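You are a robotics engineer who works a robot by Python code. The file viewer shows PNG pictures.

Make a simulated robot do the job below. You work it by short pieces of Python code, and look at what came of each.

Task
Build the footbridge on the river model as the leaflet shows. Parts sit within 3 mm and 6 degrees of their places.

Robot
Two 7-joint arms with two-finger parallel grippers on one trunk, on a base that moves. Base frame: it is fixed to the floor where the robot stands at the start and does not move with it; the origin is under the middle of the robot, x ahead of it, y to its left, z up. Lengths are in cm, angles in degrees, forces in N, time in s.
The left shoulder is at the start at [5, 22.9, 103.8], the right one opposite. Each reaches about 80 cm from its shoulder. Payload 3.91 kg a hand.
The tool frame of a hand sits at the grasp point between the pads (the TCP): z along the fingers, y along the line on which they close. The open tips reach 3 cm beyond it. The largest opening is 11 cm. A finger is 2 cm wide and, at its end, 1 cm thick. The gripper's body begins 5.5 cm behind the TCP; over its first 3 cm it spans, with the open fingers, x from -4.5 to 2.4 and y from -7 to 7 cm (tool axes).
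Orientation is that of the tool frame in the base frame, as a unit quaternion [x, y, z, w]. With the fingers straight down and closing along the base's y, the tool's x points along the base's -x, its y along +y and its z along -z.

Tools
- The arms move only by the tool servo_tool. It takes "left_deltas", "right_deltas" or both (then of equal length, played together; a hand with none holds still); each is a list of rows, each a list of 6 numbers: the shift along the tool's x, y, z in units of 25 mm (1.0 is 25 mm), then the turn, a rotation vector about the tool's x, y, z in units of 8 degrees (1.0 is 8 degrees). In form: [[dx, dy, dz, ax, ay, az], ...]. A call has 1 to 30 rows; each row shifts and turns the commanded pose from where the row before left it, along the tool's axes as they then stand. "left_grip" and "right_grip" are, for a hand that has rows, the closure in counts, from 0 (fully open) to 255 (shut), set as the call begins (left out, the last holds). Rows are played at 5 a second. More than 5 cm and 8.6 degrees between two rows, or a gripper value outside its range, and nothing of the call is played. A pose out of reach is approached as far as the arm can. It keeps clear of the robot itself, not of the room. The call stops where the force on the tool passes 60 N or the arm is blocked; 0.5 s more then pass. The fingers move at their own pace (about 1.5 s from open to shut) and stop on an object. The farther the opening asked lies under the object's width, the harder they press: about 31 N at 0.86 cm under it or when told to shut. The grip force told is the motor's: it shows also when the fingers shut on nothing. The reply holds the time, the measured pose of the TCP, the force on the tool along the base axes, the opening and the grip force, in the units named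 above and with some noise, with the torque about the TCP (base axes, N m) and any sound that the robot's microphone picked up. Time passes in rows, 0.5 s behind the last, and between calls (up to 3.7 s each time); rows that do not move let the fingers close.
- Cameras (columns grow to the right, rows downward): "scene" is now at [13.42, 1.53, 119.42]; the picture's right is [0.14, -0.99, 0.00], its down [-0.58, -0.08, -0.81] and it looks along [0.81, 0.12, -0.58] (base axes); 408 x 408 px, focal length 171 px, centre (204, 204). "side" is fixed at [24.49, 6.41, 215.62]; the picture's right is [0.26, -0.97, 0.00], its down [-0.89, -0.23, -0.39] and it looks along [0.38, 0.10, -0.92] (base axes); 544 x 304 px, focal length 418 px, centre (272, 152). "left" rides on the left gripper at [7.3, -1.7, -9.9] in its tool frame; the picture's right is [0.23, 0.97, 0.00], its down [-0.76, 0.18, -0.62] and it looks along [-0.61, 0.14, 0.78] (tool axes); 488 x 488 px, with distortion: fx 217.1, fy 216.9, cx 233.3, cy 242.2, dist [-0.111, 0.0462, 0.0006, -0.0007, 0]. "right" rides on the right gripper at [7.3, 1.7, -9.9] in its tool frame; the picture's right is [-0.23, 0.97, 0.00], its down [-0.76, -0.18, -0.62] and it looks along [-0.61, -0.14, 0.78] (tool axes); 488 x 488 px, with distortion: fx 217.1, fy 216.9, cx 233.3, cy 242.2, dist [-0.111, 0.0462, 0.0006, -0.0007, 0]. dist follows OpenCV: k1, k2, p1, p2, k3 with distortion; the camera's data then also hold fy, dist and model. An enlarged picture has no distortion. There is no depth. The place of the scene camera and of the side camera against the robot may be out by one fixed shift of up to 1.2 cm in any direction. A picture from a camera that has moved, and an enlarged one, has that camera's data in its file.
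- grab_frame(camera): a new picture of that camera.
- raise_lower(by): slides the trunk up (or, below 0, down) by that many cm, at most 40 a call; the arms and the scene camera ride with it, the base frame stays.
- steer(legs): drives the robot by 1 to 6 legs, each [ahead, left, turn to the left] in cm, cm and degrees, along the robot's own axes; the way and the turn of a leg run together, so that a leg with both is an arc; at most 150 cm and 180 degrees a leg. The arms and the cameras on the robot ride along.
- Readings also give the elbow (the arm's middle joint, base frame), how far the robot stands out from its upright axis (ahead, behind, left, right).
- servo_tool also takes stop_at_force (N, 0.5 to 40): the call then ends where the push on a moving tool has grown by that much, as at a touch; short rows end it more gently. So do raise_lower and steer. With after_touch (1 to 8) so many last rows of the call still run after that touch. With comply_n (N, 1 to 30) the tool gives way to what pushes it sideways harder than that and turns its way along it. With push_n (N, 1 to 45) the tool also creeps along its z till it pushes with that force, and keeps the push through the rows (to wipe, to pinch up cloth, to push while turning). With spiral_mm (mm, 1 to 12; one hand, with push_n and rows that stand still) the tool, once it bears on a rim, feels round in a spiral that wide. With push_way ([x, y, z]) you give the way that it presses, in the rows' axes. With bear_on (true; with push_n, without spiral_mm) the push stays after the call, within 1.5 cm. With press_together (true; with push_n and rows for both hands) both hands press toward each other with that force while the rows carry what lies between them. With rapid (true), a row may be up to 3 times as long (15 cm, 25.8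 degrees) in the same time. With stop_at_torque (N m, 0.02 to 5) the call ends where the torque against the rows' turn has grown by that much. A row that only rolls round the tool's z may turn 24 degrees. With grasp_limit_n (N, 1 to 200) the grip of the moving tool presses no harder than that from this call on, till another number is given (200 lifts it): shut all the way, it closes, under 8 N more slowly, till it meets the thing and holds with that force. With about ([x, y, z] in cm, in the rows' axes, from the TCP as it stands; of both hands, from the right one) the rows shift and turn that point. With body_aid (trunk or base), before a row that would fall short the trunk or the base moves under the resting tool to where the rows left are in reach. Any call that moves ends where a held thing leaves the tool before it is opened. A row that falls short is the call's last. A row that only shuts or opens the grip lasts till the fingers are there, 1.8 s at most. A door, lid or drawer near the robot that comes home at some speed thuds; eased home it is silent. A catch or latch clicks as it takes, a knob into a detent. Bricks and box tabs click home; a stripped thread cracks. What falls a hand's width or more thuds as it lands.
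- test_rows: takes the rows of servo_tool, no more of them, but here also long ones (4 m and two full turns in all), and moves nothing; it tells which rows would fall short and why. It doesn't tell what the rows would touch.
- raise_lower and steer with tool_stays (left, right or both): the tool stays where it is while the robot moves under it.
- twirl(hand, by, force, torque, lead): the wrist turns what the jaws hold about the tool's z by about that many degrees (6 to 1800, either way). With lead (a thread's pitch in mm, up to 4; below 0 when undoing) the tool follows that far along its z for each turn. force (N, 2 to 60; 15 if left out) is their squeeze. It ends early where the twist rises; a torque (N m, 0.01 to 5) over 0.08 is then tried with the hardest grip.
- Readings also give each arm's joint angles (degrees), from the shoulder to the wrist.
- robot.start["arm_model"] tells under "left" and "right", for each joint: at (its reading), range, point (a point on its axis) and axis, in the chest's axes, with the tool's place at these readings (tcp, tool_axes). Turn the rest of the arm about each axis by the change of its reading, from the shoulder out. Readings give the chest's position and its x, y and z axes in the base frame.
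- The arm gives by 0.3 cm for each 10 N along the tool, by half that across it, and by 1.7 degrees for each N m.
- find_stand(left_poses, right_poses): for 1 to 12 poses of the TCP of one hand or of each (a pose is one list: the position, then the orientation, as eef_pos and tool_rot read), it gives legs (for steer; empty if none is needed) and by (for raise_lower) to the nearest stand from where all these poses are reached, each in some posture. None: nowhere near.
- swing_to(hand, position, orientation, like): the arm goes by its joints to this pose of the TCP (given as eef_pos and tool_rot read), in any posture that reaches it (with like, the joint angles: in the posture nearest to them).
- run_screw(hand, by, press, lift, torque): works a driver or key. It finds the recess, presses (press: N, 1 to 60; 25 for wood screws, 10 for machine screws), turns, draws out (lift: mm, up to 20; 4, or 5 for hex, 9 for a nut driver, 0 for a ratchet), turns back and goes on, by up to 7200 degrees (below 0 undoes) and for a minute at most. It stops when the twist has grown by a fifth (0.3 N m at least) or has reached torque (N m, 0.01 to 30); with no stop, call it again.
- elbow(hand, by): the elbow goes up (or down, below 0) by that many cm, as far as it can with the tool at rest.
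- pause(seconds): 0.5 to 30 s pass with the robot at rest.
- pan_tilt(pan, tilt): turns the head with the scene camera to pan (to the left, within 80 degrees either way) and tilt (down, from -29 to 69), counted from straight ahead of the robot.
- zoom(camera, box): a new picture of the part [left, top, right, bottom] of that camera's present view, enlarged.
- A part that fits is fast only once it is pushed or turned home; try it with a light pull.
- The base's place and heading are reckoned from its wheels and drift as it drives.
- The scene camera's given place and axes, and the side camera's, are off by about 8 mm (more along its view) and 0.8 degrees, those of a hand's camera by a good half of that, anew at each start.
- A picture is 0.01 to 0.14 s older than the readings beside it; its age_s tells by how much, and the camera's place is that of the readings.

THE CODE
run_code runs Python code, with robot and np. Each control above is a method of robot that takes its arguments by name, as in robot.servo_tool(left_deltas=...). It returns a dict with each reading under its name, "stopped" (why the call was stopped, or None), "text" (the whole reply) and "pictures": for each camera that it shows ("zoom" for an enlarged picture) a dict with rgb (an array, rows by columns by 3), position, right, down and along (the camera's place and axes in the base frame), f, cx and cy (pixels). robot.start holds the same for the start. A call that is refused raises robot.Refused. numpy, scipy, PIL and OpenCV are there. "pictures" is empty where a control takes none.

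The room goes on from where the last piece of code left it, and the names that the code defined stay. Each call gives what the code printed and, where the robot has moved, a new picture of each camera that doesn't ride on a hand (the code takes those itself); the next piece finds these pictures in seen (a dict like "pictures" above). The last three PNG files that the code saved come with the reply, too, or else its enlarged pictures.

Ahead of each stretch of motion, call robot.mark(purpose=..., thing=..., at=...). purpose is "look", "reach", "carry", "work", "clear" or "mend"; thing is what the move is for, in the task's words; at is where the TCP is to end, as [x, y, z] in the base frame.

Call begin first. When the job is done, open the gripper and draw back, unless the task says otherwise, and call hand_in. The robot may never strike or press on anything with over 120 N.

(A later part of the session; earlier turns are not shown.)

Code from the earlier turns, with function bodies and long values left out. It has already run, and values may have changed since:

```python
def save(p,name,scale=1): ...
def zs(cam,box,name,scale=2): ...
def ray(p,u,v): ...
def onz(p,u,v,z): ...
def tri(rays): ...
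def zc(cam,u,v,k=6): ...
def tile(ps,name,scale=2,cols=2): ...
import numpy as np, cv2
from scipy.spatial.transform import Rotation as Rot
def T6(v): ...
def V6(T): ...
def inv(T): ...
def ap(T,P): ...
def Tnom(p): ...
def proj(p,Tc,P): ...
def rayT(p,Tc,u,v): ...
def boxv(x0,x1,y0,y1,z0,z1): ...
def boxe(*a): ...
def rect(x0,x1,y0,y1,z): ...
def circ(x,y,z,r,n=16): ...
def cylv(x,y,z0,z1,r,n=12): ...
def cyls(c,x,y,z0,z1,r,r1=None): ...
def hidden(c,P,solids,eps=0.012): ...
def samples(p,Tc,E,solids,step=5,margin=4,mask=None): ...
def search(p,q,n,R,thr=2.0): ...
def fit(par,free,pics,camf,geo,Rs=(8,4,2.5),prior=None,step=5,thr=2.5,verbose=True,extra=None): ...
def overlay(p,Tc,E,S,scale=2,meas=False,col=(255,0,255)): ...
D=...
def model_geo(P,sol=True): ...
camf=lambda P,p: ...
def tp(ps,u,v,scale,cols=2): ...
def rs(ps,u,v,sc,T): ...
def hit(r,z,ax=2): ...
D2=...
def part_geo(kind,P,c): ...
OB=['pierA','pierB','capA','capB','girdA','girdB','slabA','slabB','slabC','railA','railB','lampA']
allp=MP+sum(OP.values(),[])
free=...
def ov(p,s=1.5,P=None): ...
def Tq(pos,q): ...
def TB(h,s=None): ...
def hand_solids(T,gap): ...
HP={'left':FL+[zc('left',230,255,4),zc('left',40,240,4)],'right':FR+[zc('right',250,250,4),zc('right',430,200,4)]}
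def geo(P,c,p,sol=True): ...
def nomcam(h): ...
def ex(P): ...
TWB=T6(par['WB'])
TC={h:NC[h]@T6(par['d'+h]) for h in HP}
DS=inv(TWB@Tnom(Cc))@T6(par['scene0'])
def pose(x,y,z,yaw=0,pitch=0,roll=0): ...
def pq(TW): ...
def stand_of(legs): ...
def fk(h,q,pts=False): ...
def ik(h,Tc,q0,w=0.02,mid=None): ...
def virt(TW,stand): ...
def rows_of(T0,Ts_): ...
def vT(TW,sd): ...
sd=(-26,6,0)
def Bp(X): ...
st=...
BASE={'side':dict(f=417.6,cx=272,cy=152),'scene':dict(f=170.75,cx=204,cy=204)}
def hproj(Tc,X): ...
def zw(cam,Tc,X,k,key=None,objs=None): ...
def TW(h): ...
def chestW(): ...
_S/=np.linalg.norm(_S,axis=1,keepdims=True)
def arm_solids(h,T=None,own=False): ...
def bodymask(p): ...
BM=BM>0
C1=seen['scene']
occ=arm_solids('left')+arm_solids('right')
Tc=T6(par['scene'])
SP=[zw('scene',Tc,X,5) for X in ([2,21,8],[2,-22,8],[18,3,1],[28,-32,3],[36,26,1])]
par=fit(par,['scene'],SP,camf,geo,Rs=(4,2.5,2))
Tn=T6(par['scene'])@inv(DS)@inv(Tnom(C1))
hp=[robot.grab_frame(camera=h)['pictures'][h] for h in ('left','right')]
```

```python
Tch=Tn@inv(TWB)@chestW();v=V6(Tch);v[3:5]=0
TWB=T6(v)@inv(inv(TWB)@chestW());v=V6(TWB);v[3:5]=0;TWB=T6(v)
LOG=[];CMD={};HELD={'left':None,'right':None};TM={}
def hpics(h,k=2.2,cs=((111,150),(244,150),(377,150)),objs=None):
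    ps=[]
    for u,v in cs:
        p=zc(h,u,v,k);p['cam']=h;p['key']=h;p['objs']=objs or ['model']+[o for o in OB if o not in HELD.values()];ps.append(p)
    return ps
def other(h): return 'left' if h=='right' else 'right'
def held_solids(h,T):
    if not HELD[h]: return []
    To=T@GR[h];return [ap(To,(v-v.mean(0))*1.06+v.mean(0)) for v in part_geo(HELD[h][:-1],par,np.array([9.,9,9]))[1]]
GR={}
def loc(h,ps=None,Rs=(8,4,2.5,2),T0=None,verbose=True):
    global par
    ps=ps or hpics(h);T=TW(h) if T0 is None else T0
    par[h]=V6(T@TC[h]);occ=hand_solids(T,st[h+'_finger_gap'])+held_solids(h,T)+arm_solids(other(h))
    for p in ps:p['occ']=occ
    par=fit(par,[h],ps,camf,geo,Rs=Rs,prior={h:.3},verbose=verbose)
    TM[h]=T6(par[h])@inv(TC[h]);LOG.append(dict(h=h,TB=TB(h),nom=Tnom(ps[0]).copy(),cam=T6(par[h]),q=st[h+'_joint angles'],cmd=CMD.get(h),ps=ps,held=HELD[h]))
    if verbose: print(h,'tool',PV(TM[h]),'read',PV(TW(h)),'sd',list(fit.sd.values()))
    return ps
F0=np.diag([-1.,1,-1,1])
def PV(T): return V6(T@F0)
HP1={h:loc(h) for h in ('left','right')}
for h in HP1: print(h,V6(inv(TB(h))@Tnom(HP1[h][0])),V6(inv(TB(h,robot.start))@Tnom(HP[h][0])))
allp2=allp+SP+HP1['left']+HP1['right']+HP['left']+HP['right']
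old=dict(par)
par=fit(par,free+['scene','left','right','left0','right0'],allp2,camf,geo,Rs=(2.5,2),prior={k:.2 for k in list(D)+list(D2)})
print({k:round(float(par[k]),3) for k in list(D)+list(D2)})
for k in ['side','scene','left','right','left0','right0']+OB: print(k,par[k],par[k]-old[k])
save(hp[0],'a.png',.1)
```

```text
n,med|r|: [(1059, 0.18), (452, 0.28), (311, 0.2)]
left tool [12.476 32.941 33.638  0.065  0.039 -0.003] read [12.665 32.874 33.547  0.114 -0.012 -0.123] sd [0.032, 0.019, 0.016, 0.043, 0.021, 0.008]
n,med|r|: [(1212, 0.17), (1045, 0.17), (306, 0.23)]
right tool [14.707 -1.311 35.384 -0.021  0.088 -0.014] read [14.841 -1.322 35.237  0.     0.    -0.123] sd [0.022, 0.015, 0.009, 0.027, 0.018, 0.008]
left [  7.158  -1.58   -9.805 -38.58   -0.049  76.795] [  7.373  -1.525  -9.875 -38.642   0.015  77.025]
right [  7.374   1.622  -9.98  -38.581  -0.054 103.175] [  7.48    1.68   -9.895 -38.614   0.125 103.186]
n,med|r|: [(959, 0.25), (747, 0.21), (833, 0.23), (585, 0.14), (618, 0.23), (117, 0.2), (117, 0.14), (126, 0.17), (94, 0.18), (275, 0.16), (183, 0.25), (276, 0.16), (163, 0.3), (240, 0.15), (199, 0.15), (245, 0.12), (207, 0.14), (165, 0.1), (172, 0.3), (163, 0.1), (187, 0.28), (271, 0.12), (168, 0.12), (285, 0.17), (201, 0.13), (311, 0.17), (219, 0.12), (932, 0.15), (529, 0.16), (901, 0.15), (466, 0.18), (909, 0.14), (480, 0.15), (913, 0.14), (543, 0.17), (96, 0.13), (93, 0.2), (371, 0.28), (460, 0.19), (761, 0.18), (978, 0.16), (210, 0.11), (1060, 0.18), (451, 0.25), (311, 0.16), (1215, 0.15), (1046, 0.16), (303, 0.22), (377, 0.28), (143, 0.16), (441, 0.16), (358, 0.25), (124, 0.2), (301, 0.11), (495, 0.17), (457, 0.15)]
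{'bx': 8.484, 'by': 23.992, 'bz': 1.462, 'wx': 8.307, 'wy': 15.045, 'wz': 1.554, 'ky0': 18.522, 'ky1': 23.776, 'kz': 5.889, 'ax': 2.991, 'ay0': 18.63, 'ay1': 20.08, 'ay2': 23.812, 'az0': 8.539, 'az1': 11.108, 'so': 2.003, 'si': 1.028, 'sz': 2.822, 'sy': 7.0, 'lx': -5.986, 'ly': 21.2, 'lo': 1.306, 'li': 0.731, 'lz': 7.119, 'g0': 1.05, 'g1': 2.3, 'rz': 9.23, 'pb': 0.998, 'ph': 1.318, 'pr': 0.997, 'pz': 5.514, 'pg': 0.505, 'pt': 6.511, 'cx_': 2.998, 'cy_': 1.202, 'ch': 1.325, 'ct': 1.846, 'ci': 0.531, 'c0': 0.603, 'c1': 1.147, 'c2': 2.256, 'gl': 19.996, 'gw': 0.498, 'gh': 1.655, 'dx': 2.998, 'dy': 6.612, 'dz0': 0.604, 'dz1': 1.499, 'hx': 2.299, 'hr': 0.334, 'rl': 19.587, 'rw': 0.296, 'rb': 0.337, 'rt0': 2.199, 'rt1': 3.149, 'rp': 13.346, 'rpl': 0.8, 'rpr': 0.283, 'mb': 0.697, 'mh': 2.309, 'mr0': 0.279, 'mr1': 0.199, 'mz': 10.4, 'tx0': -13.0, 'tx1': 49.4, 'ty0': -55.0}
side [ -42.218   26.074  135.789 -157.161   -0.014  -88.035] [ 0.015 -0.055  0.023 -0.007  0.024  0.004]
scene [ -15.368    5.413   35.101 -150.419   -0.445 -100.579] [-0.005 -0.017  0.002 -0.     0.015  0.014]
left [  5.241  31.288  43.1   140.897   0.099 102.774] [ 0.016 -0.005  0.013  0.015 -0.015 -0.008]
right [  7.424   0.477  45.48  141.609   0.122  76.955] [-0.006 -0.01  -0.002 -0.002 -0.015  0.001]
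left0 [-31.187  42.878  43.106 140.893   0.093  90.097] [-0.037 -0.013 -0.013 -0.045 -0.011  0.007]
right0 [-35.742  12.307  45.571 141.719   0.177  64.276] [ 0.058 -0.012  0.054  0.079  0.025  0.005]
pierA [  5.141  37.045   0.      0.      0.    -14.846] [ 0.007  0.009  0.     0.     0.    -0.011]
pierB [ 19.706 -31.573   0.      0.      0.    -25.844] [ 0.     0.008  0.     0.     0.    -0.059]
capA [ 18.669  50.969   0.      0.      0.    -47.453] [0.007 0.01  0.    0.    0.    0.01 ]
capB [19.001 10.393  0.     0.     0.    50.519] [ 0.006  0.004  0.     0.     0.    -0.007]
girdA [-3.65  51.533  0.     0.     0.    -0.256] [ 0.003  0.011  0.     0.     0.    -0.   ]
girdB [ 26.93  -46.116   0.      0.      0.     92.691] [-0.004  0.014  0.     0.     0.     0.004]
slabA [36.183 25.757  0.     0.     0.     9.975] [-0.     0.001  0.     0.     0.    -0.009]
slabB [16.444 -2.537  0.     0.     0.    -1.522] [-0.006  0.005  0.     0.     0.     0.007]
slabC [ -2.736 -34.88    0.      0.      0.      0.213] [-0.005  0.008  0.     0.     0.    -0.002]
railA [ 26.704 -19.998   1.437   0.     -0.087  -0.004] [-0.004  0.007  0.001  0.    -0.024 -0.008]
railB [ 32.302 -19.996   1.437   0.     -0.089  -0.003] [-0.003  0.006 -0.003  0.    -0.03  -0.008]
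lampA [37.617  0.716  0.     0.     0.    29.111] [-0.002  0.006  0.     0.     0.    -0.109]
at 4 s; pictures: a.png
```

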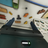

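```python
TWB=T6([-.16,.03,.12,0,0,0])@TWB
def TP(v): return T6(np.asarray(v,float))@F0
def blend(W,r=6.):
    W=[np.array(w,float) for w in W];P=[W[0]]
    for i in range(1,len(W)-1):
        la=np.linalg.norm((W[i]-W[i-1])[:3]);lb=np.linalg.norm((W[i+1]-W[i])[:3])
        ri=r[i-1] if np.ndim(r) else r
        a=W[i]+(W[i-1]-W[i])*min(.5,ri/max(la,1e-6));b=W[i]+(W[i+1]-W[i])*min(.5,ri/max(lb,1e-6))
        P+=[(1-t)**2*a+2*t*(1-t)*W[i]+t*t*b for t in np.linspace(0,1,15)]
    return np.array(P+[W[-1]])
def timed(P,v=3.6,w=7.5,ramp=3.,n=None):
    d=np.diff(P,axis=0);c=np.r_[0,np.cumsum(np.maximum(np.linalg.norm(d[:,:3],axis=1)/v,np.linalg.norm(d[:,3:],axis=1)/w)+1e-9)]
    L=c[-1];ramp=min(ramp,max(np.sqrt(L*ramp),.5));n=n or int(np.ceil(L+ramp));ramp=min(ramp,n/2)
    t=np.linspace(0,n,n*20+1);vel=np.clip(np.minimum(t,n-t)/ramp,0,1);s=np.cumsum(vel);s=s/s[-1]*L
    return np.stack([np.interp(s[20::20],c,P[:,k]) for k in range(6)],1)
def cur(h):
    v=PV(TM[h])
    if v[5]>100:v[5]-=360
    return v
def plan(h,W,r=6.,**k): return timed(blend([cur(h)]+list(W),r),**k)
def cnt(g): return int(round(255*(1-g/11)))
def brief(h):
    print(f"t={st['t']} {h} read",PV(TW(h)),'F',st[h+'_ft_force'],'gap',st[h+'_finger_gap'],st[h+'_gripper_force'],'q',st[h+'_joint angles'],'elb',ap(TWB,st[h+'_elbow']).round(),'chest z',st['chest position'][2],'stopped',st['stopped'])
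    for l in st['text'].split('\n'):
        if l.split(':')[0] not in robot.start: print('  >>',l)
def play(paths,grip={},test=False,**kw):
    global st
    a={}
    n=max(len(P) for P in paths.values())
    for h,P in paths.items():
        R=rows_of(TM[h],[TP(v) for v in P]);a[h+'_deltas']=R+[[0.]*6]*(n-len(R))
    t=robot.test_rows(**a)['text']
    if test or 'every row is in reach' not in t:
        print(n,'rows:',t)
        if test: return
        raise RuntimeError('not in reach')
    for h,g in grip.items(): a[h+'_grip']=cnt(g)
    st=robot.servo_tool(**a,**kw)
    for h,P in paths.items():
        CMD[h]=TP(P[-1]);TM[h]=CMD[h] if not st['stopped'] else TW(h);brief(h)
x,y,_,_,_,a=par['pierA'];tgt=[x,y,13,0,0,a-90]
q,e=ik('left',inv(chestW())@TP(tgt),np.array([100,80,-85,130,100,-88,-53.]));print(q,e)
q0=np.array(st['left_joint angles'])
for t in np.linspace(0,1,9):
    T,P,_=fk('left',q0+(q-q0)*t,True);print(PV(chestW()@T).round(),ap(chestW(),P[3]).round())
play({'left':plan('left',[[x,y,20,0,0,a-90],tgt])},test=True)
save(hp[0],'a.png',.1)
```

```text
[113.363  80.    -96.214 131.128 104.209 -99.914 -52.629] 0.0003219756683150449
[13. 33. 34. -0. -0. -0.] [-13.  48.  47.]
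[ 9. 42. 33.  1. -3.  0.] [-20.  51.  45.]
[ 5. 48. 31. -2. -5. -3.] [-24.  54.  42.]
[  3.  51.  26.  -6.  -6. -11.] [-27.  57.  37.]
[  2.  50.  21.  -9.  -8. -24.] [-27.  58.  31.]
[  3.  48.  17. -10. -10. -41.] [-26.  60.  27.]
[  4.  44.  15.  -7. -12. -62.] [-22.  60.  25.]
[  5.  40.  13.  -2.  -8. -84.] [-18.  60.  24.]
[   5.   37.   13.    0.   -0. -105.] [-14.  59.  26.]
19 rows: every row is in reach
at 4 s; pictures: scene, side, a.png
```

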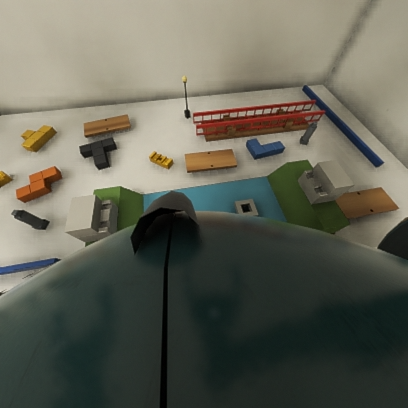

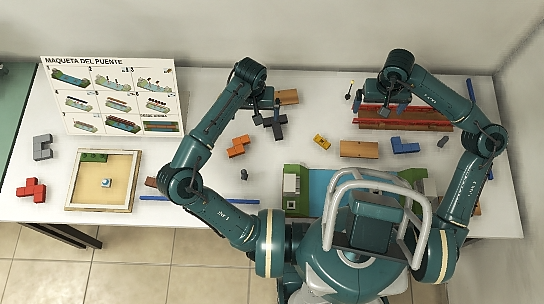

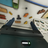

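```python
tgt[2]=15.5
q,e=ik('left',inv(chestW())@TP(tgt),np.array([112,80,-90,130,104,-95,-53.]))
a=pq(TP(tgt))
robot.mark(purpose='reach',thing='first pier',at=Bp([x,y,5.3]))
st=robot.swing_to(hand='left',position=a[:3],orientation=a[3:],like=[float(v) for v in q]);brief('left');CMD['left']=TP(tgt)
ps=loc('left')
def hview(h): return robot.grab_frame(camera=h)['pictures'][h]
tile([hview('left'),ov(ps[1],1)],'a.png',1)
```

```text
t=9.3 left read [   5.144   37.028   15.497    0.159    0.165 -104.955] F [0.8, -0.5, 0.9] gap 11.01 0.0 q [123.8, 78.6, -102.5, 129.6, 108.2, -101.6, -52.8] elb [-14.  59.  28.] chest z 103.61 stopped None
n,med|r|: [(1149, 0.31), (1023, 0.34), (110, 0.47)]
left tool [   6.09    37.044   16.437   -1.857    1.343 -105.677] read [   5.144   37.028   15.497    0.159    0.165 -104.955] sd [0.051, 0.028, 0.043, 0.082, 0.071, 0.032]
at 9 s; pictures: scene, side, a.png
```

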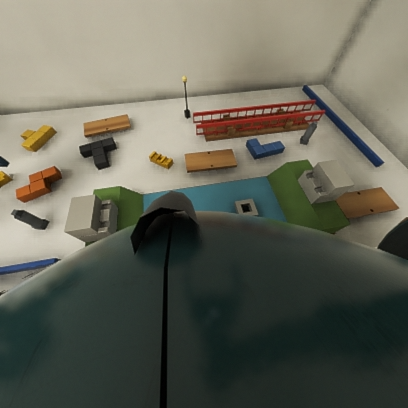

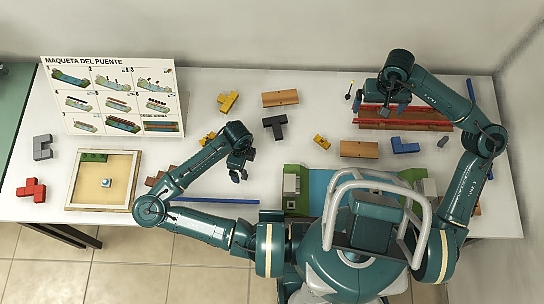

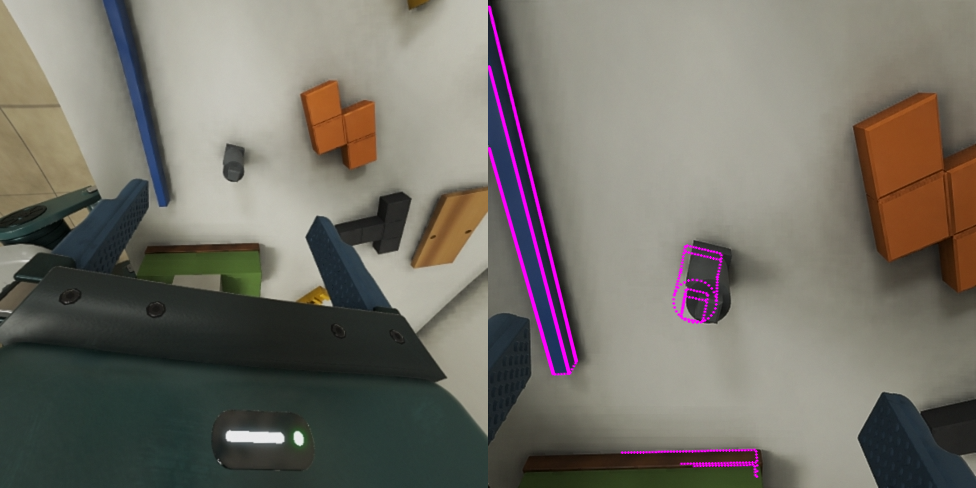

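```python
LOG.pop()
h='left';par[h]=V6(TW(h)@TC[h])
ps=hpics(h,2,((122,180),(366,180),(244,122)))
for p in ps:p['occ']=hand_solids(TW(h),11)
tile([ov(p,1) for p in ps],'a.png',1,3)
```

```text
at 9 s; pictures: a.png
```

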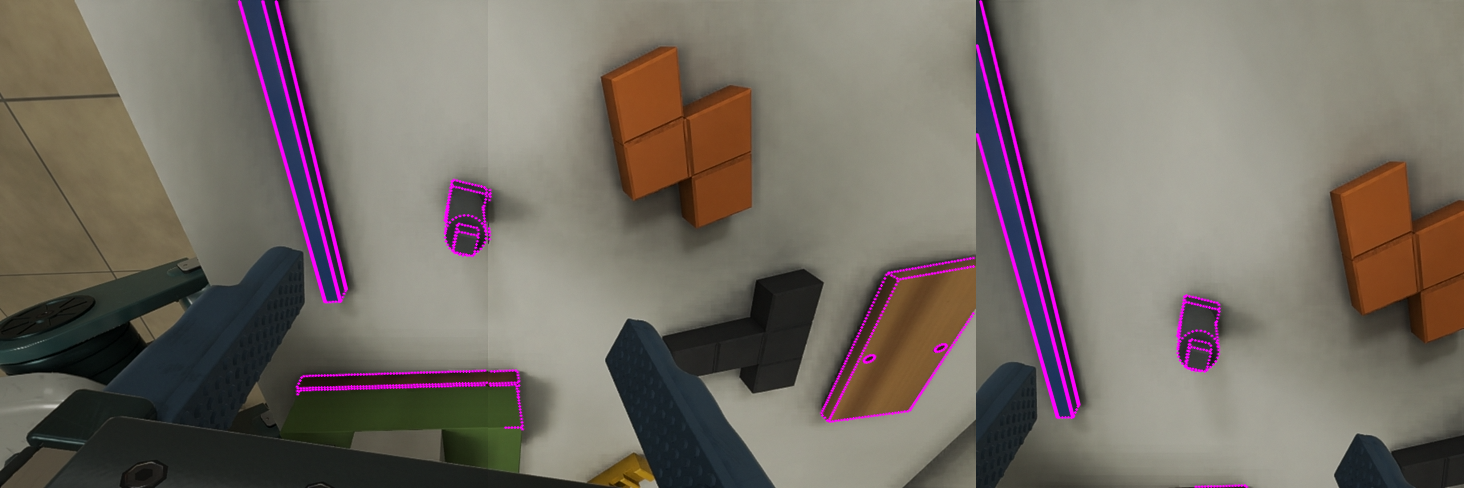

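```python
o,d=rayT(ps[0],TC['left'],440,462);print(hit((o,d),-5.5))
def hand_solids(T,gap,own=False):
    g=gap/2
    return [ap(T,v) for v in (boxv(-1.15,1.15,g,g+1.25,0,3.12),boxv(-1.15,1.15,-g,-g-1.25,0,3.12),boxv(-1.25,1.25,g,g+1.75,-5.6,.7),boxv(-1.25,1.25,-g,-g-1.75,-5.6,.7),boxv(-1.5,1.5,g,g+2.5,-5.6,-4),boxv(-1.5,1.5,-g,-g-2.5,-5.6,-4),
      boxv(-4.7,2.1 if own else 2.7,-7.8,7.8,-7 if own else -9,-5.4))]+([] if own else [ap(T,boxv(-4.7,3,-6.5,6.5,-22,-9))])
def camf(P,p):
    k=p['key']
    return TP(P['T'+k])@TC[k] if k in('left','right') else T6(P[k])
def hpics(h,k=2,cs=((122,180),(366,180),(244,122)),objs=None):
    ps=[]
    for u,v in cs:
        p=zc(h,u,v,k);p['cam']=h;p['key']=h;p['objs']=objs or ['model']+[o for o in OB if o not in HELD.values()];ps.append(p)
    return ps
def loc(h,ps=None,T0=None,verbose=True,R0=(6,3),focus=()):
    global par
    T=TW(h) if T0 is None else T0
    ps=ps or hpics(h)
    ps=ps+[zw(h,T@TC[h],X,4,objs=ps[0]['objs']) for X in focus]
    k='T'+h;par[k]=PV(T);occ=hand_solids(T,st[h+'_finger_gap'],True)+held_solids(h,T)+arm_solids(other(h))
    for p in ps:p['occ']=occ
    par=fit(par,[(k,[0,1,2])],ps,camf,geo,Rs=R0,prior={k:.03},verbose=False)
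    par=fit(par,[k],ps,camf,geo,Rs=(2.5,2,2),prior={k:[.15]*3+[.1]*3},verbose=verbose)
    TM[h]=TP(par[k]);LOG.append(dict(h=h,TB=TB(h),cam=TM[h]@TC[h],q=st[h+'_joint angles'],cmd=CMD.get(h),held=HELD[h],sd=list(fit.sd.values())))
    if verbose: print(h,'tool',par[k],'-cmd',par[k]-PV(CMD[h]) if h in CMD else None,'sd',list(fit.sd.values()))
    return ps
ps=loc('left',focus=[(x,y,3)])
tile([ov(p,1) for p in ps[-1:]],'a.png',1,1)
```

```text
[ 2.229 -0.909 -5.5  ]
n,med|r|: [(1771, 0.27), (245, 0.15), (1731, 0.19), (167, 0.19)]
left tool [   5.122   37.029   15.49     0.255    0.223 -104.909] -cmd [-0.02  -0.016 -0.01   0.255  0.223 -0.063] sd [0.005, 0.008, 0.007, 0.014, 0.032, 0.015]
at 9 s; pictures: a.png
```

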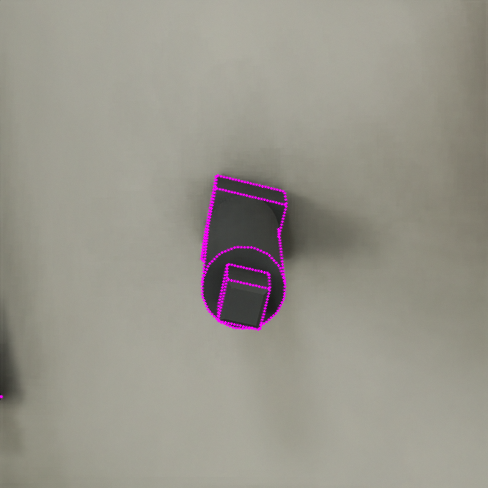

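```python
x,y,_,_,_,a=par['pierA']
play({'left':plan('left',[[x,y,5.3,0,0,a-90]],v=2.4)},grip={'left':4.5})
ps=loc('left',focus=[(x,y,3)])
tile([hview('left'),ov(ps[-1],1)],'a.png',1,2)
```

```text
t=11.3 left read [   5.152   37.017    5.297   -0.317   -0.331 -104.955] F [0.0, 0.5, 0.0] gap 4.48 0.1 q [115.3, 81.2, -115.5, 133.5, 92.9, -87.1, -53.4] elb [-15.  59.  26.] chest z 103.72 stopped None
  >> left joints allow a turn about the tool's z of: [110.0, -220.0]
n,med|r|: [(671, 0.06), (42, 0.13), (231, 0.12), (297, 0.29)]
left tool [   5.051   37.004    5.27    -0.221   -0.258 -104.876] -cmd [-0.091 -0.041 -0.03  -0.221 -0.258 -0.03 ] sd [0.001, 0.006, 0.007, 0.034, 0.043, 0.04]
at 11 s; pictures: scene, side, a.png
```

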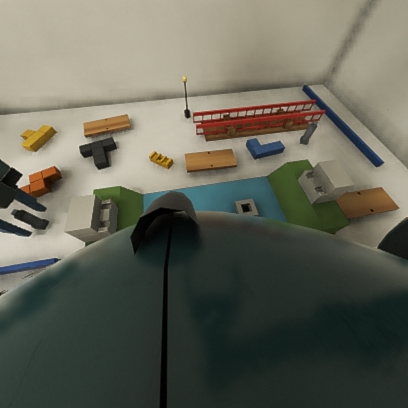

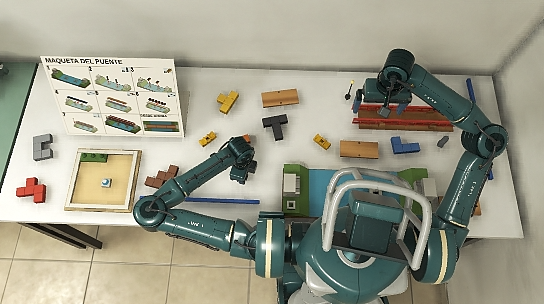

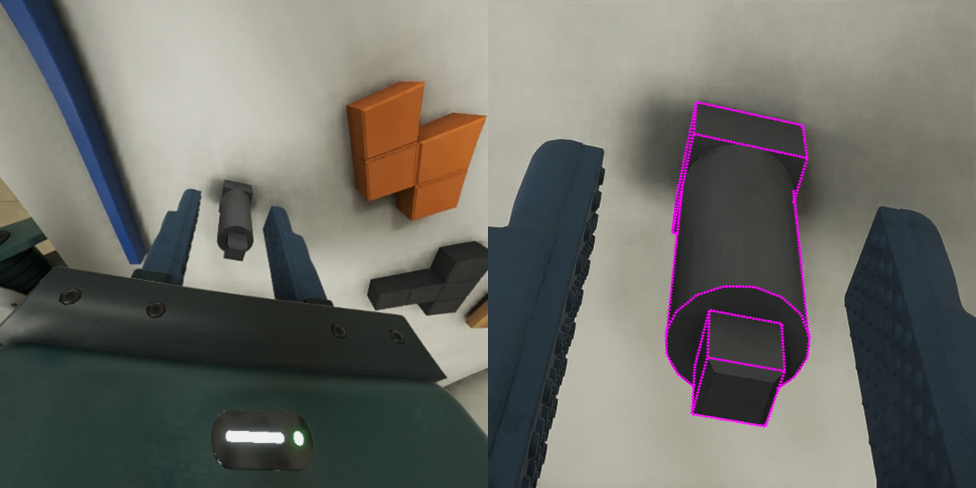

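```python
L=[l for l in LOG if l['h']=='left']
CMD['left']=L[-2]['cmd']@inv(L[-2]['cam']@inv(TC['left']))@L[-1]['cmd'];L[-1]['cmd']=CMD['left'];print('true cmd',PV(CMD['left']))
CMD['right']=TP([*PV(TM['right'])[:3],0,0,-.05])
def unw(v):
    v=np.array(v,float)
    if v[5]>100:v[5]-=360
    return v
def cur(h): return unw(PV(CMD[h]))
def rel(h,v): return unw(PV(CMD[h]@inv(TM[h])@TP(v)))   # command that brings the measured tool to v
def play(paths,grip={},test=False,**kw):
    global st
    a={};n=max(len(P) for P in paths.values())
    for h,P in paths.items():
        R=rows_of(CMD[h],[TP(v) for v in P]);a[h+'_deltas']=[[round(x,6) for x in r] for r in R]+[[0.]*6]*(n-len(R))
    t=robot.test_rows(**a)['text']
    if test or 'every row is in reach' not in t:
        print(n,'rows:',t)
        if test: return
        raise RuntimeError('not in reach')
    for h,g in grip.items(): a[h+'_grip']=cnt(g)
    st=robot.servo_tool(**a,**kw)
    for h,P in paths.items():
        CMD[h]=TP(P[-1]) if not st['stopped'] else TW(h);brief(h)
v=cur('left');v[:2]+=(np.array([x,y])-PV(TM['left'])[:2])*.8;v[3:5]=0
play({'left':[v]},grip={'left':0},grasp_limit_n=18)
ps=loc('left',focus=[(x,y,3)])
tile([hview('left'),ov(ps[-1],1)],'a.png',1,2)
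```

```text
true cmd [   5.107   37.034    5.31    -0.255   -0.222 -104.783]
t=12.4 left read [   5.319   37.123    5.287    0.076    0.245 -104.955] F [-0.3, 0.1, 0.4] gap 1.94 15.7 q [115.1, 81.1, -115.3, 133.7, 92.2, -87.1, -53.2] elb [-15.  59.  26.] chest z 103.72 stopped None
  >> left joints allow a turn about the tool's z of: [110.0, -220.0]
n,med|r|: [(678, 0.07), (21, 0.82), (166, 0.09), (134, 0.37)]
left tool [   5.207   37.067    5.284    0.064    0.249 -104.925] -cmd [ 0.027  0.001 -0.026  0.064  0.249 -0.143] sd [0.004, 0.006, 0.007, 0.032, 0.041, 0.034]
at 12 s; pictures: scene, side, a.png
```

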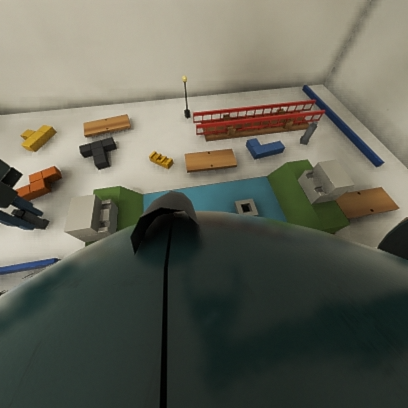

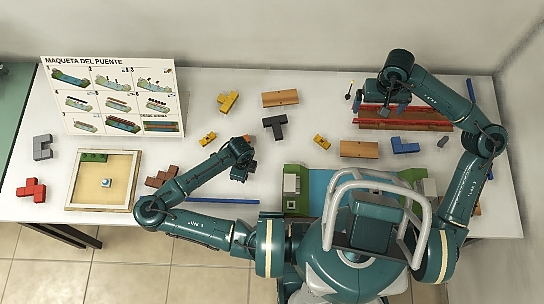

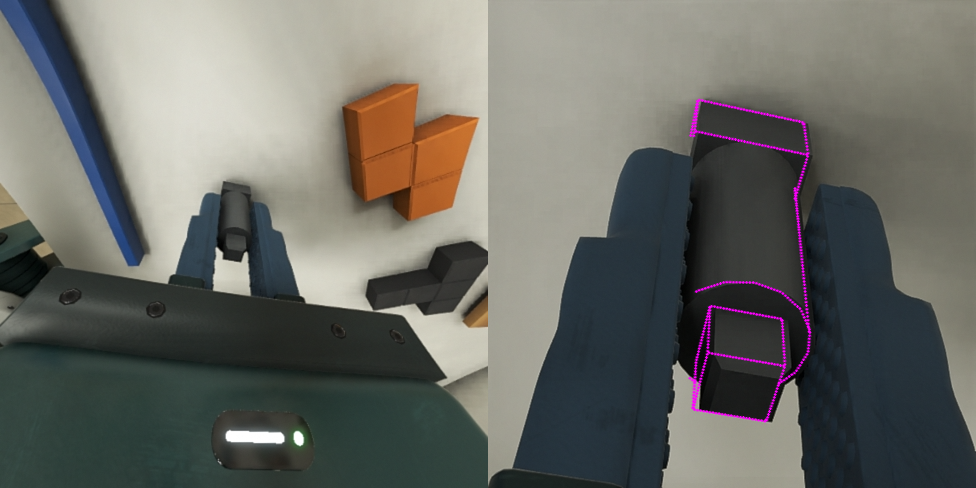

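```python
_pg=part_geo
par['pc']=.1
def part_geo(kind,P,c):
    if kind!='pier': return _pg(kind,P,c)
    g=type('o',(),P)
    E=[boxe(-g.pb,g.pb,-g.pb,g.pb,0,g.ph),boxe(-g.pg,g.pg,-g.pg,g.pg,g.pz,g.pt-g.pc),rect(-g.pg+g.pc,g.pg-g.pc,-g.pg+g.pc,g.pg-g.pc,g.pt),cyls(c,0,0,g.ph,g.pz,g.pr),circ(0,0,g.pz,g.pr,20)]
    S=[boxv(-g.pb,g.pb,-g.pb,g.pb,0,g.ph),np.r_[boxv(-g.pg,g.pg,-g.pg,g.pg,g.pz,g.pt-g.pc),E[2][:,0]],cylv(0,0,g.ph,g.pz,g.pr,20)]
    return np.concatenate(E),S
par['pt']=6.56
def held_fit(h,name,pts,prior,cams=(),k=5,Rs=(8,4,2.5,2),extra_free=(),kk=10):
    global par
    T=TM[h];par['T'+h]=PV(T);To=T6(par[name]);g=st[h+'_finger_gap']+.12
    ps=[]
    for X in pts:
        p=zw(h,T@TC[h],ap(To,X),k,objs=[name]);p['occ']=hand_solids(T,g,True);ps.append(p)
    for cam,X in cams:
        p=zw(cam,camf(par,{'key':cam}),ap(To,X),kk,objs=[name])
        p['occ']=sum([arm_solids(a,TM[a],own=(a==cam)) for a in ('left','right')],[])+model_geo(par)[1]
        if cam=='scene':p['_mask']=bodymask(p)
        ps.append(p)
    par=fit(par,[name]+list(extra_free),ps,camf,geo,Rs=Rs,prior={name:prior,**{e:.05 for e in extra_free}},step=3,thr=2)
    G=inv(T)@T6(par[name]);print(name,par[name],'in hand',V6(F0@G),list(fit.sd.values()))
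    return G,ps
HELD['left']='pierA';GR['left']=inv(TM['left'])@T6(par['pierA'])
T0=TM['left'].copy()
G,ps=held_fit('left','pierA',[(0,0,3.5)],[.2,.2,.02,1,1,2],cams=[('scene',(0,0,3)),('side',(0,0,3))],extra_free=['pt','pc']);print(par['pt'],par['pc'])
GR['left']=G
tile([ov(p,1.2) for p in ps],'a.png',1,3)
G1,ps1=held_fit('left','pierA',[(0,0,3.5)],[.2,.2,.02,1,1,2]);REF=ps1[0]
```

```text
n,med|r|: [(592, 0.23), (445, 0.39)]
pierA [  5.209  37.066   0.067  -0.062   0.094 -15.23 ] in hand [ 0.024 -0.003 -5.217 -0.311  0.157 89.694] [0.002, 0.003, 0.002, 0.027, 0.019, 0.086, 0.003, 0.002]
6.491257412132155 0.0025285265451833313
n,med|r|: [(590, 0.22)]
pierA [  5.214  37.054   0.058  -0.074   0.063 -14.918] in hand [ 0.033  0.005 -5.226 -0.323  0.127 90.007] [0.002, 0.004, 0.007, 0.041, 0.025, 0.115]
at 12 s; pictures: a.png
```

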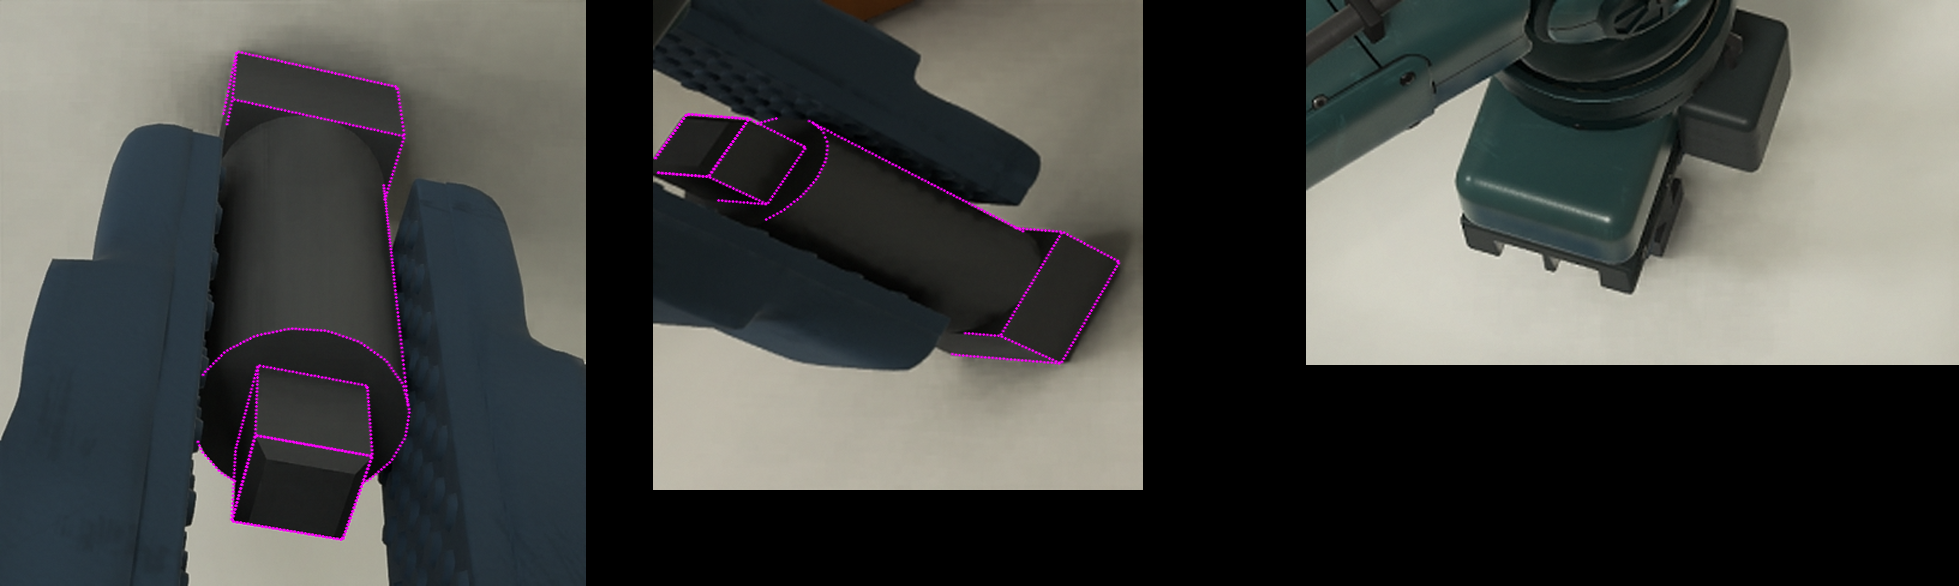

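```python
par['pt']=6.6;par['pc']=.1
GR['left']=G1
def tool_for(h,v): return unw(PV(T6(np.asarray(v,float))@inv(GR[h])))
goal=tool_for('left',[0,7,3.5,0,0,0]);print(goal)
c=cur('left');xb,yb,_,_,_,ab=par['pierB']
PL=plan('left',[[*c[:2],20,0,0,c[5]],[0,7,20,0,0,-90],goal],r=[9,8])
PR=plan('right',[[xb,yb,24,0,0,ab-90+12],[xb,yb,12,0,0,ab-90]],r=10)
print(len(PL),len(PR))
robot.mark(purpose='carry',thing='first pier',at=Bp(tool_for('left',[0,7,1.55,0,0,0])))
play({'left':PL,'right':PR},grip={'right':4.5})
def check(h,name,pts,focus,cams=(),prior=[.05,.05,.05,.3,.3,.5],**k):
    ps=loc(h,focus=focus);par[name]=V6(TM[h]@GR[h]);print('predicted',par[name])
    G,p2=held_fit(h,name,pts,prior,cams,**k);return G,ps,p2
G,ps,p2=check('left','pierA',[(0,0,3.5)],[(0,7,2.8)])
tile([hview('left'),ov(ps[-1],1),ov(p2[0],1)],'a.png',1,3)
```

```text
[ -0.017   7.004   8.726   0.127   0.323 -90.007]
18 20
t=16.8 left read [  0.093   7.05    8.727   0.035   0.322 -90.023] F [-0.5, -0.2, -0.2] gap 1.93 17.8 q [123.0, 12.8, -107.9, 126.8, 112.2, -64.7, 13.6] elb [ 5. 34. 40.] chest z 103.76 stopped None
  >> left joints allow a turn about the tool's z of: [190.0, -200.0]
  >> right joints allow a turn about the tool's z of: [210.0, -130.0]
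t=16.8 right read [  19.737  -31.517   11.967    0.       0.    -116.172] F [0.3, 0.3, -0.6] gap 4.44 0.2 q [122.4, 63.4, -119.6, 95.2, -76.2, 88.8, -36.0] elb [ -8. -44.  31.] chest z 103.76 stopped None
  >> left joints allow a turn about the tool's z of: [190.0, -200.0]
  >> right joints allow a turn about the tool's z of: [210.0, -130.0]
n,med|r|: [(261, 0.17), (616, 0.12), (422, 0.11), (169, 0.11)]
left tool [ -0.003   6.964   8.646   0.044   0.42  -90.088] -cmd [ 0.013 -0.04  -0.08  -0.082  0.097 -0.081] sd [0.003, 0.004, 0.003, 0.016, 0.03, 0.01]
predicted [ 0.006  6.969  3.42   0.097  0.082 -0.08 ]
n,med|r|: [(569, 0.19)]
pierA [ 0.007  6.961  3.407  0.114  0.073 -0.021] in hand [ 0.042  0.006 -5.238 -0.306  0.118 90.067] [0.003, 0.004, 0.008, 0.043, 0.03, 0.118]
at 17 s; pictures: scene, side, a.png
```

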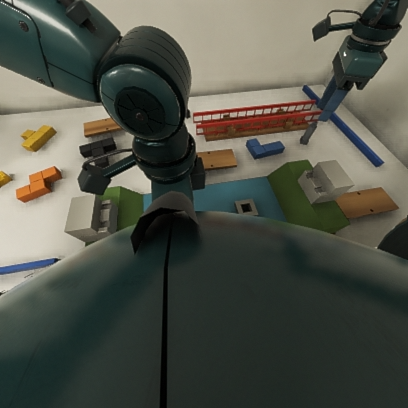

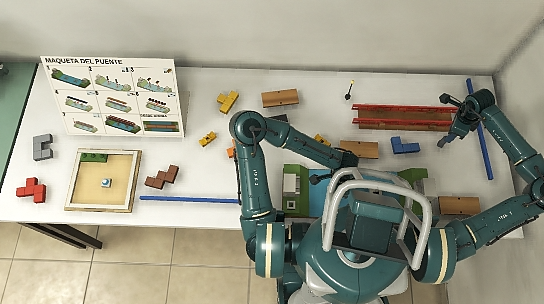

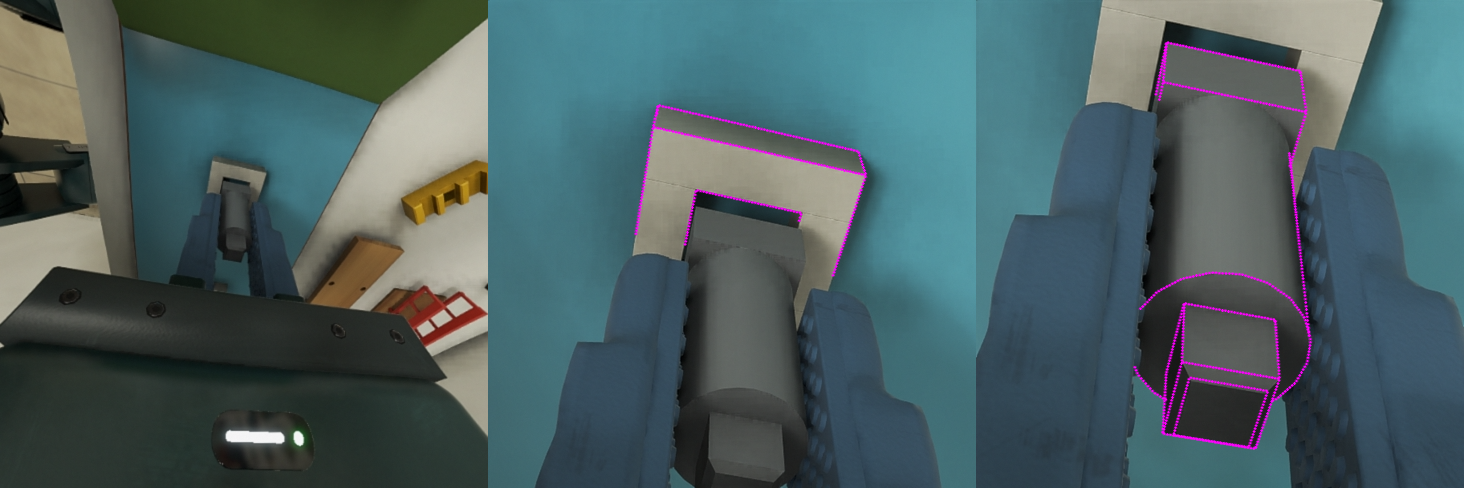

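```python
def lower(h,goal,step=.25,F=4,gain=1.,first=None,**kw):
    # goal: wanted pose of the held part; the sideways correction is made in the first row
    t=rel(h,tool_for(h,goal));c=cur(h);t[[0,1,3,4,5]]=c[[0,1,3,4,5]]+gain*(t-c)[[0,1,3,4,5]]
    n=max(int(np.ceil(abs(t[2]-c[2])/step)),1)
    P=[np.r_[t[:2],z,t[3:]] for z in np.linspace(c[2],t[2],n+1)[1:]]
    print('correction',t-c)
    if F: kw['stop_at_force']=F
    play({h:P},**kw)
GR['left']=G
lower('left',[0,7,1.52,0,0,0])
G,ps,p2=check('left','pierA',[(0,0,3.5)],[(0,7,2.8)])
tile([ov(ps[-1],1),p2[0]],'a.png',1,3)
```

```text
correction [-0.012  0.046 -1.887  0.073 -0.114  0.021]
t=19.1 left read [ -0.003   7.031   6.897   0.035   0.322 -90.023] F [-0.1, -0.7, 0.3] gap 1.93 17.7 q [121.3, 11.7, -110.0, 127.2, 109.0, -62.8, 15.2] elb [ 6. 33. 39.] chest z 103.76 stopped stopped in row 8 (left hand): the force on the tool changed by as much as was asked; the commanded pose now lies on the row's line, as far along as the tool got
  >> left joints allow a turn about the tool's z of: [190.0, -200.0]
  >> stopped in row 8 (left hand): the force on the tool changed by as much as was asked; the commanded pose now lies on the row's line, as far along as the tool got
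n,med|r|: [(243, 0.2), (575, 0.14), (294, 0.11), (131, 0.11)]
left tool [ -0.002   6.969   6.862   0.059   0.428 -90.098] -cmd [ 0.001 -0.062 -0.035  0.023  0.106 -0.075] sd [0.003, 0.003, 0.003, 0.017, 0.029, 0.011]
predicted [ 0.009  6.966  1.624  0.122  0.059 -0.031]
n,med|r|: [(506, 0.2)]
pierA [ 0.011  6.985  1.621  0.325  0.044 -0.036] in hand [ 0.023  0.008 -5.241 -0.103  0.103 90.061] [0.003, 0.004, 0.008, 0.055, 0.033, 0.118]
at 19 s; pictures: scene, side, a.png
```

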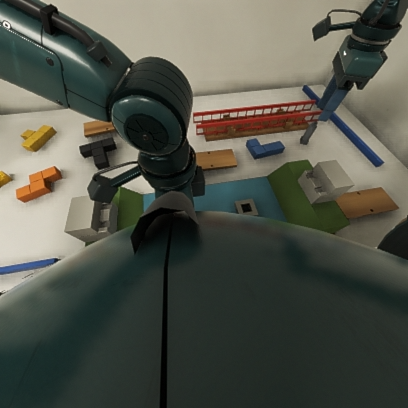

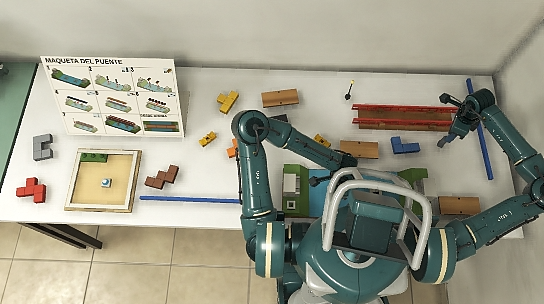

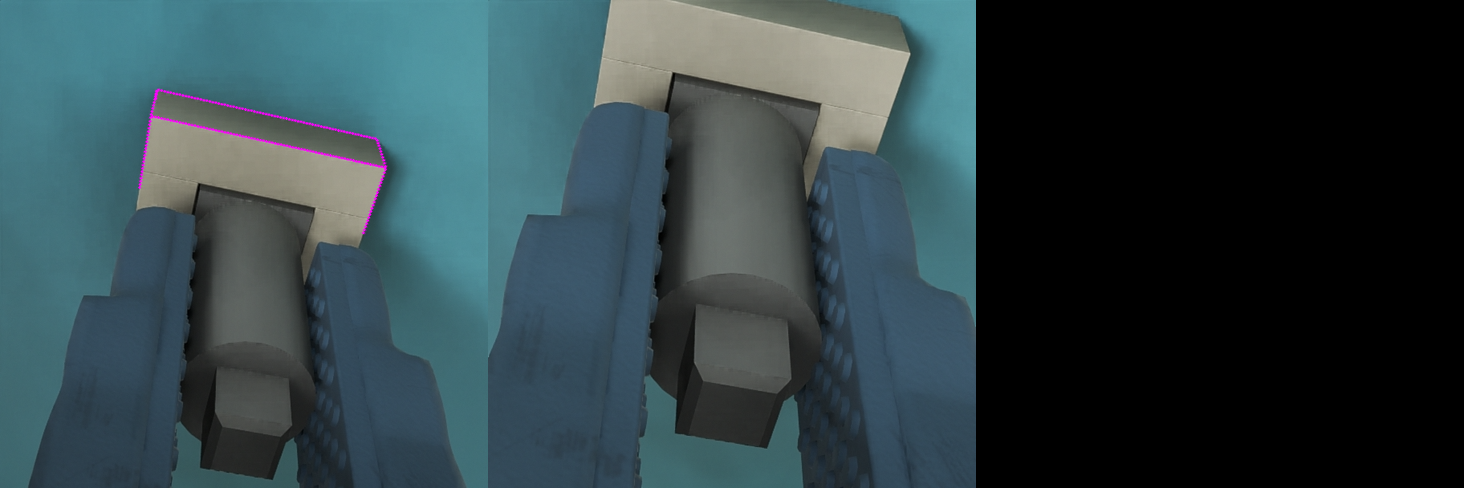

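```python
def resync(h,z=None):
    # after a force stop the command keeps its line, at the height reached
    v=LAST[h].copy();v[2]=PV(TM[h])[2]+.04;CMD[h]=TP(v)
LAST={'left':goal+[-0.012,0.046,0,0.073,-0.114,0.021]};resync('left')
_play=play
def play(paths,grip={},test=False,**kw):
    if not test:
        for h,P in paths.items(): LAST[h]=np.array(P[-1],float)
    return _play(paths,grip,test,**kw)
def brief(h):
    print(f"t={st['t']} {h} read",PV(TW(h)).round(2),'F',st[h+'_ft_force'],'gap',st[h+'_finger_gap'],st[h+'_gripper_force'],'q',np.round(st[h+'_joint angles']),'elb',ap(TWB,st[h+'_elbow']).round(),'cz',st['chest position'][2])
    for l in st['text'].split('\n'):
        if l.split(':')[0] not in robot.start and 'joints allow' not in l: print('  >>',l)
def release(h,gap,thing,at):
    robot.mark(purpose='clear',thing=thing,at=Bp(at))
    play({h:[cur(h)]},grip={h:gap});HELD[h]=None
ps=loc('right',focus=[(xb,yb,3)])
release('left',4.6,'first pier',[0,7,20])
ps=loc('left',focus=[(0,7,2.8)]);G,p2=held_fit('left','pierA',[(0,0,3.5)],[.05,.05,.05,.5,.5,1])
tile([hview('right'),ov(p2[0],1)],'a.png',1,2)
```

```text
n,med|r|: [(724, 0.35), (2534, 0.18), (2334, 0.2), (252, 0.28)]
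right tool [  19.646  -31.537   11.991   -0.06    -0.038 -115.993] -cmd [-0.059  0.037 -0.009 -0.06  -0.038 -0.149] sd [0.002, 0.004, 0.003, 0.011, 0.019, 0.006]
t=19.9 left read [ -0.03   7.09   6.82   0.04   0.32 -90.02] F [-0.5, 0.2, 0.6] gap 4.6 0.2 q [ 121.   12. -110.  127.  109.  -63.   15.] elb [ 5. 33. 39.] cz 103.76
  >> left_mean force: [0.3, -0.01, 0.23]
  >> right_mean force: [0.15, -0.07, 0.07]
n,med|r|: [(320, 0.24), (568, 0.16), (437, 0.18), (530, 0.37)]
left tool [ -0.086   6.989   6.873  -0.027   0.418 -90.099] -cmd [-0.058 -0.061 -0.029 -0.227  0.209 -0.113] sd [0.001, 0.003, 0.003, 0.011, 0.026, 0.011]
n,med|r|: [(609, 0.25)]
pierA [-0.056  7.146  1.623  1.779  0.664 -0.107] in hand [-0.12   0.032 -5.251  1.361  0.637 89.986] [0.002, 0.004, 0.008, 0.058, 0.029, 0.109]
at 20 s; pictures: scene, side, a.png
```

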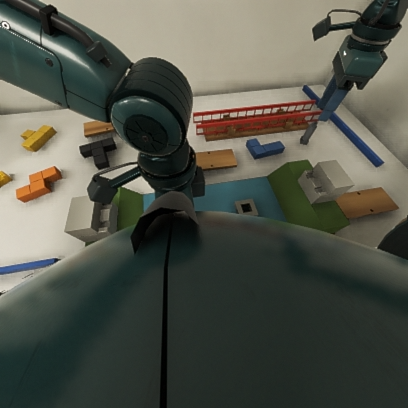

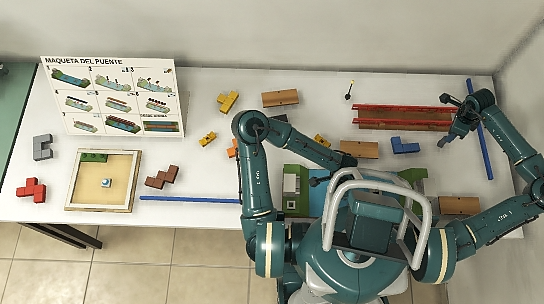

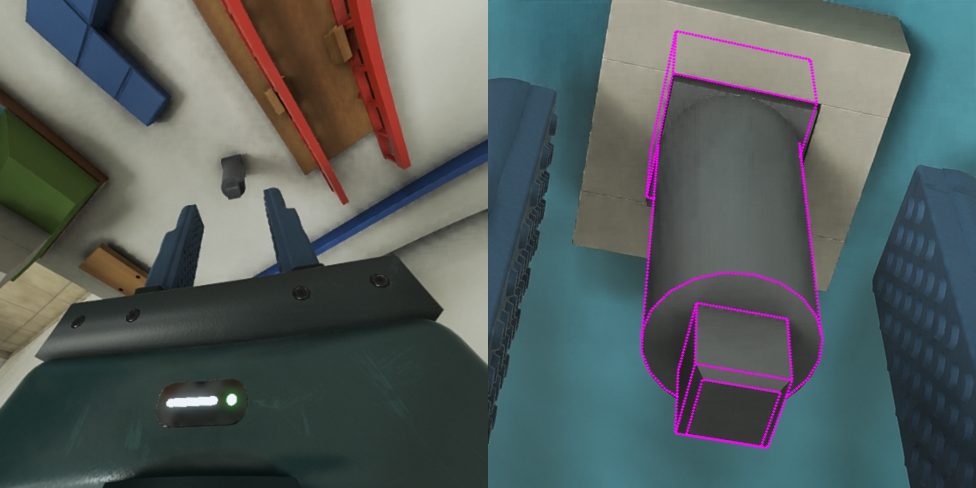

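```python
def score(P,ps,step=5):
    s=0
    for p in ps:
        Tc=camf(P,p);E,S=geo(P,Tc[:3,3],p,True);I,Tt,q,n=samples(p,Tc,E,S,step,mask=p.get('_mask'))
        if len(I)==0: continue
        m,ok,g=search(p,q,n,2,2.5);r=((q-m)*n).sum(1);s+=(ok*np.clip(g/10,.3,1)*np.exp(-.5*(r/.5)**2)).sum()
    return s
def loc(h,ps=None,T0=None,verbose=True,focus=(),objs=None):
    global par
    T=TW(h) if T0 is None else T0
    ps=ps or hpics(h,objs=objs)
    ps=ps+[zw(h,T@TC[h],X,4,objs=ps[0]['objs']) for X in focus]
    k='T'+h;v0=unw(PV(T));occ=hand_solids(T,st[h+'_finger_gap'],True)+held_solids(h,T)+arm_solids(other(h))
    for p in ps:p['occ']=occ
    if T0 is None and np.abs(cur(h)-v0)[:3].max()<.25: v0[:3]=(v0[:3]+cur(h)[:3])/2
    R=[]
    for d in ((0,0,0),(.07,0,0),(-.07,0,0),(0,.07,0),(0,-.07,0)):
        P=dict(par);P[k]=v0+np.r_[d,0,0,0]
        P=fit(P,[(k,[0,1,2])],ps,camf,geo,Rs=(4,),prior={k:.03},verbose=False,step=8)
        P=fit(P,[k],ps,camf,geo,Rs=(3,2,2),prior={k:[.15]*3+[.1]*3},verbose=False,step=6);R.append((score(P,ps),P[k],list(fit.sd.values())))
    R.sort(key=lambda r:-r[0]);par[k]=R[0][1]
    TM[h]=TP(par[k]);LOG.append(dict(h=h,TB=TB(h),cam=TM[h]@TC[h],q=st[h+'_joint angles'],cmd=CMD.get(h),held=HELD[h],sd=R[0][2]))
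    if verbose: print(h,'tool',par[k],'-cmd',par[k]-cur(h),'sd',R[0][2],'scores',[(int(r[0]),round(float(np.abs(r[1]-R[0][1])[:3].max()),2)) for r in R])
    return ps
def world_solids(skip):
    S=model_geo(par)[1]
    for n in OB:
        if n not in skip: S=S+[ap(T6(par[n]),v) for v in part_geo(n[:-1],par,np.array([9.,9,9]))[1]]
    return S
def held_fit(h,name,pts,prior,cams=(),k=5,Rs=(5,3,2,2),extra_free=(),kk=10,free=None):
    global par
    T=TM[h];par['T'+h]=PV(T);To=T6(par[name]);g=st[h+'_finger_gap']+.12
    ps=[];WS=world_solids([name])
    for X in pts:
        p=zw(h,T@TC[h],ap(To,X),k,objs=[name]);p['occ']=hand_solids(T,g,True)+WS;ps.append(p)
    for cam,X in cams:
        p=zw(cam,camf(par,{'key':cam}),ap(To,X),kk,objs=[name])
        p['occ']=sum([hand_solids(TM[a],st[a+'_finger_gap'],True) if a==cam else arm_solids(a,TM[a]) for a in ('left','right')],[])+WS
        if cam=='scene':p['_mask']=bodymask(p)
        ps.append(p)
    par=fit(par,[name if free is None else (name,free)]+list(extra_free),ps,camf,geo,Rs=Rs,prior={name:prior,**{e:.05 for e in extra_free}},step=3,thr=2)
    G=inv(T)@T6(par[name]);print(name,par[name],'in hand',V6(F0@G),list(fit.sd.values()))
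    return G,ps
par['pierA']=np.array([0,7,1.6,0,0,0.])
ps=loc('left',focus=[(0,7,2.8)],objs=['model']+OB[1:]);G,p2=held_fit('left','pierA',[(0,0,3.5)],[.05,.05,.05,.5,.5,1])
tile([ov(ps[0],1),ov(ps[-1],1),ov(p2[0],1)],'a.png',1,3)
```

```text
left tool [ -0.102   6.987   6.865   0.053   0.426 -90.103] -cmd [-0.073 -0.063 -0.037 -0.147  0.217 -0.117] sd [0.003, 0.003, 0.003, 0.016, 0.034, 0.012] scores [(1142, 0.0), (1142, 0.0), (1142, 0.0), (1142, 0.0), (1142, 0.0)]
n,med|r|: [(575, 0.18)]
pierA [-0.017  6.996  1.643  0.119  0.062 -0.099] in hand [ 0.03   0.08  -5.222 -0.307  0.115 90.003] [0.002, 0.004, 0.008, 0.056, 0.026, 0.108]
at 20 s; pictures: a.png
```

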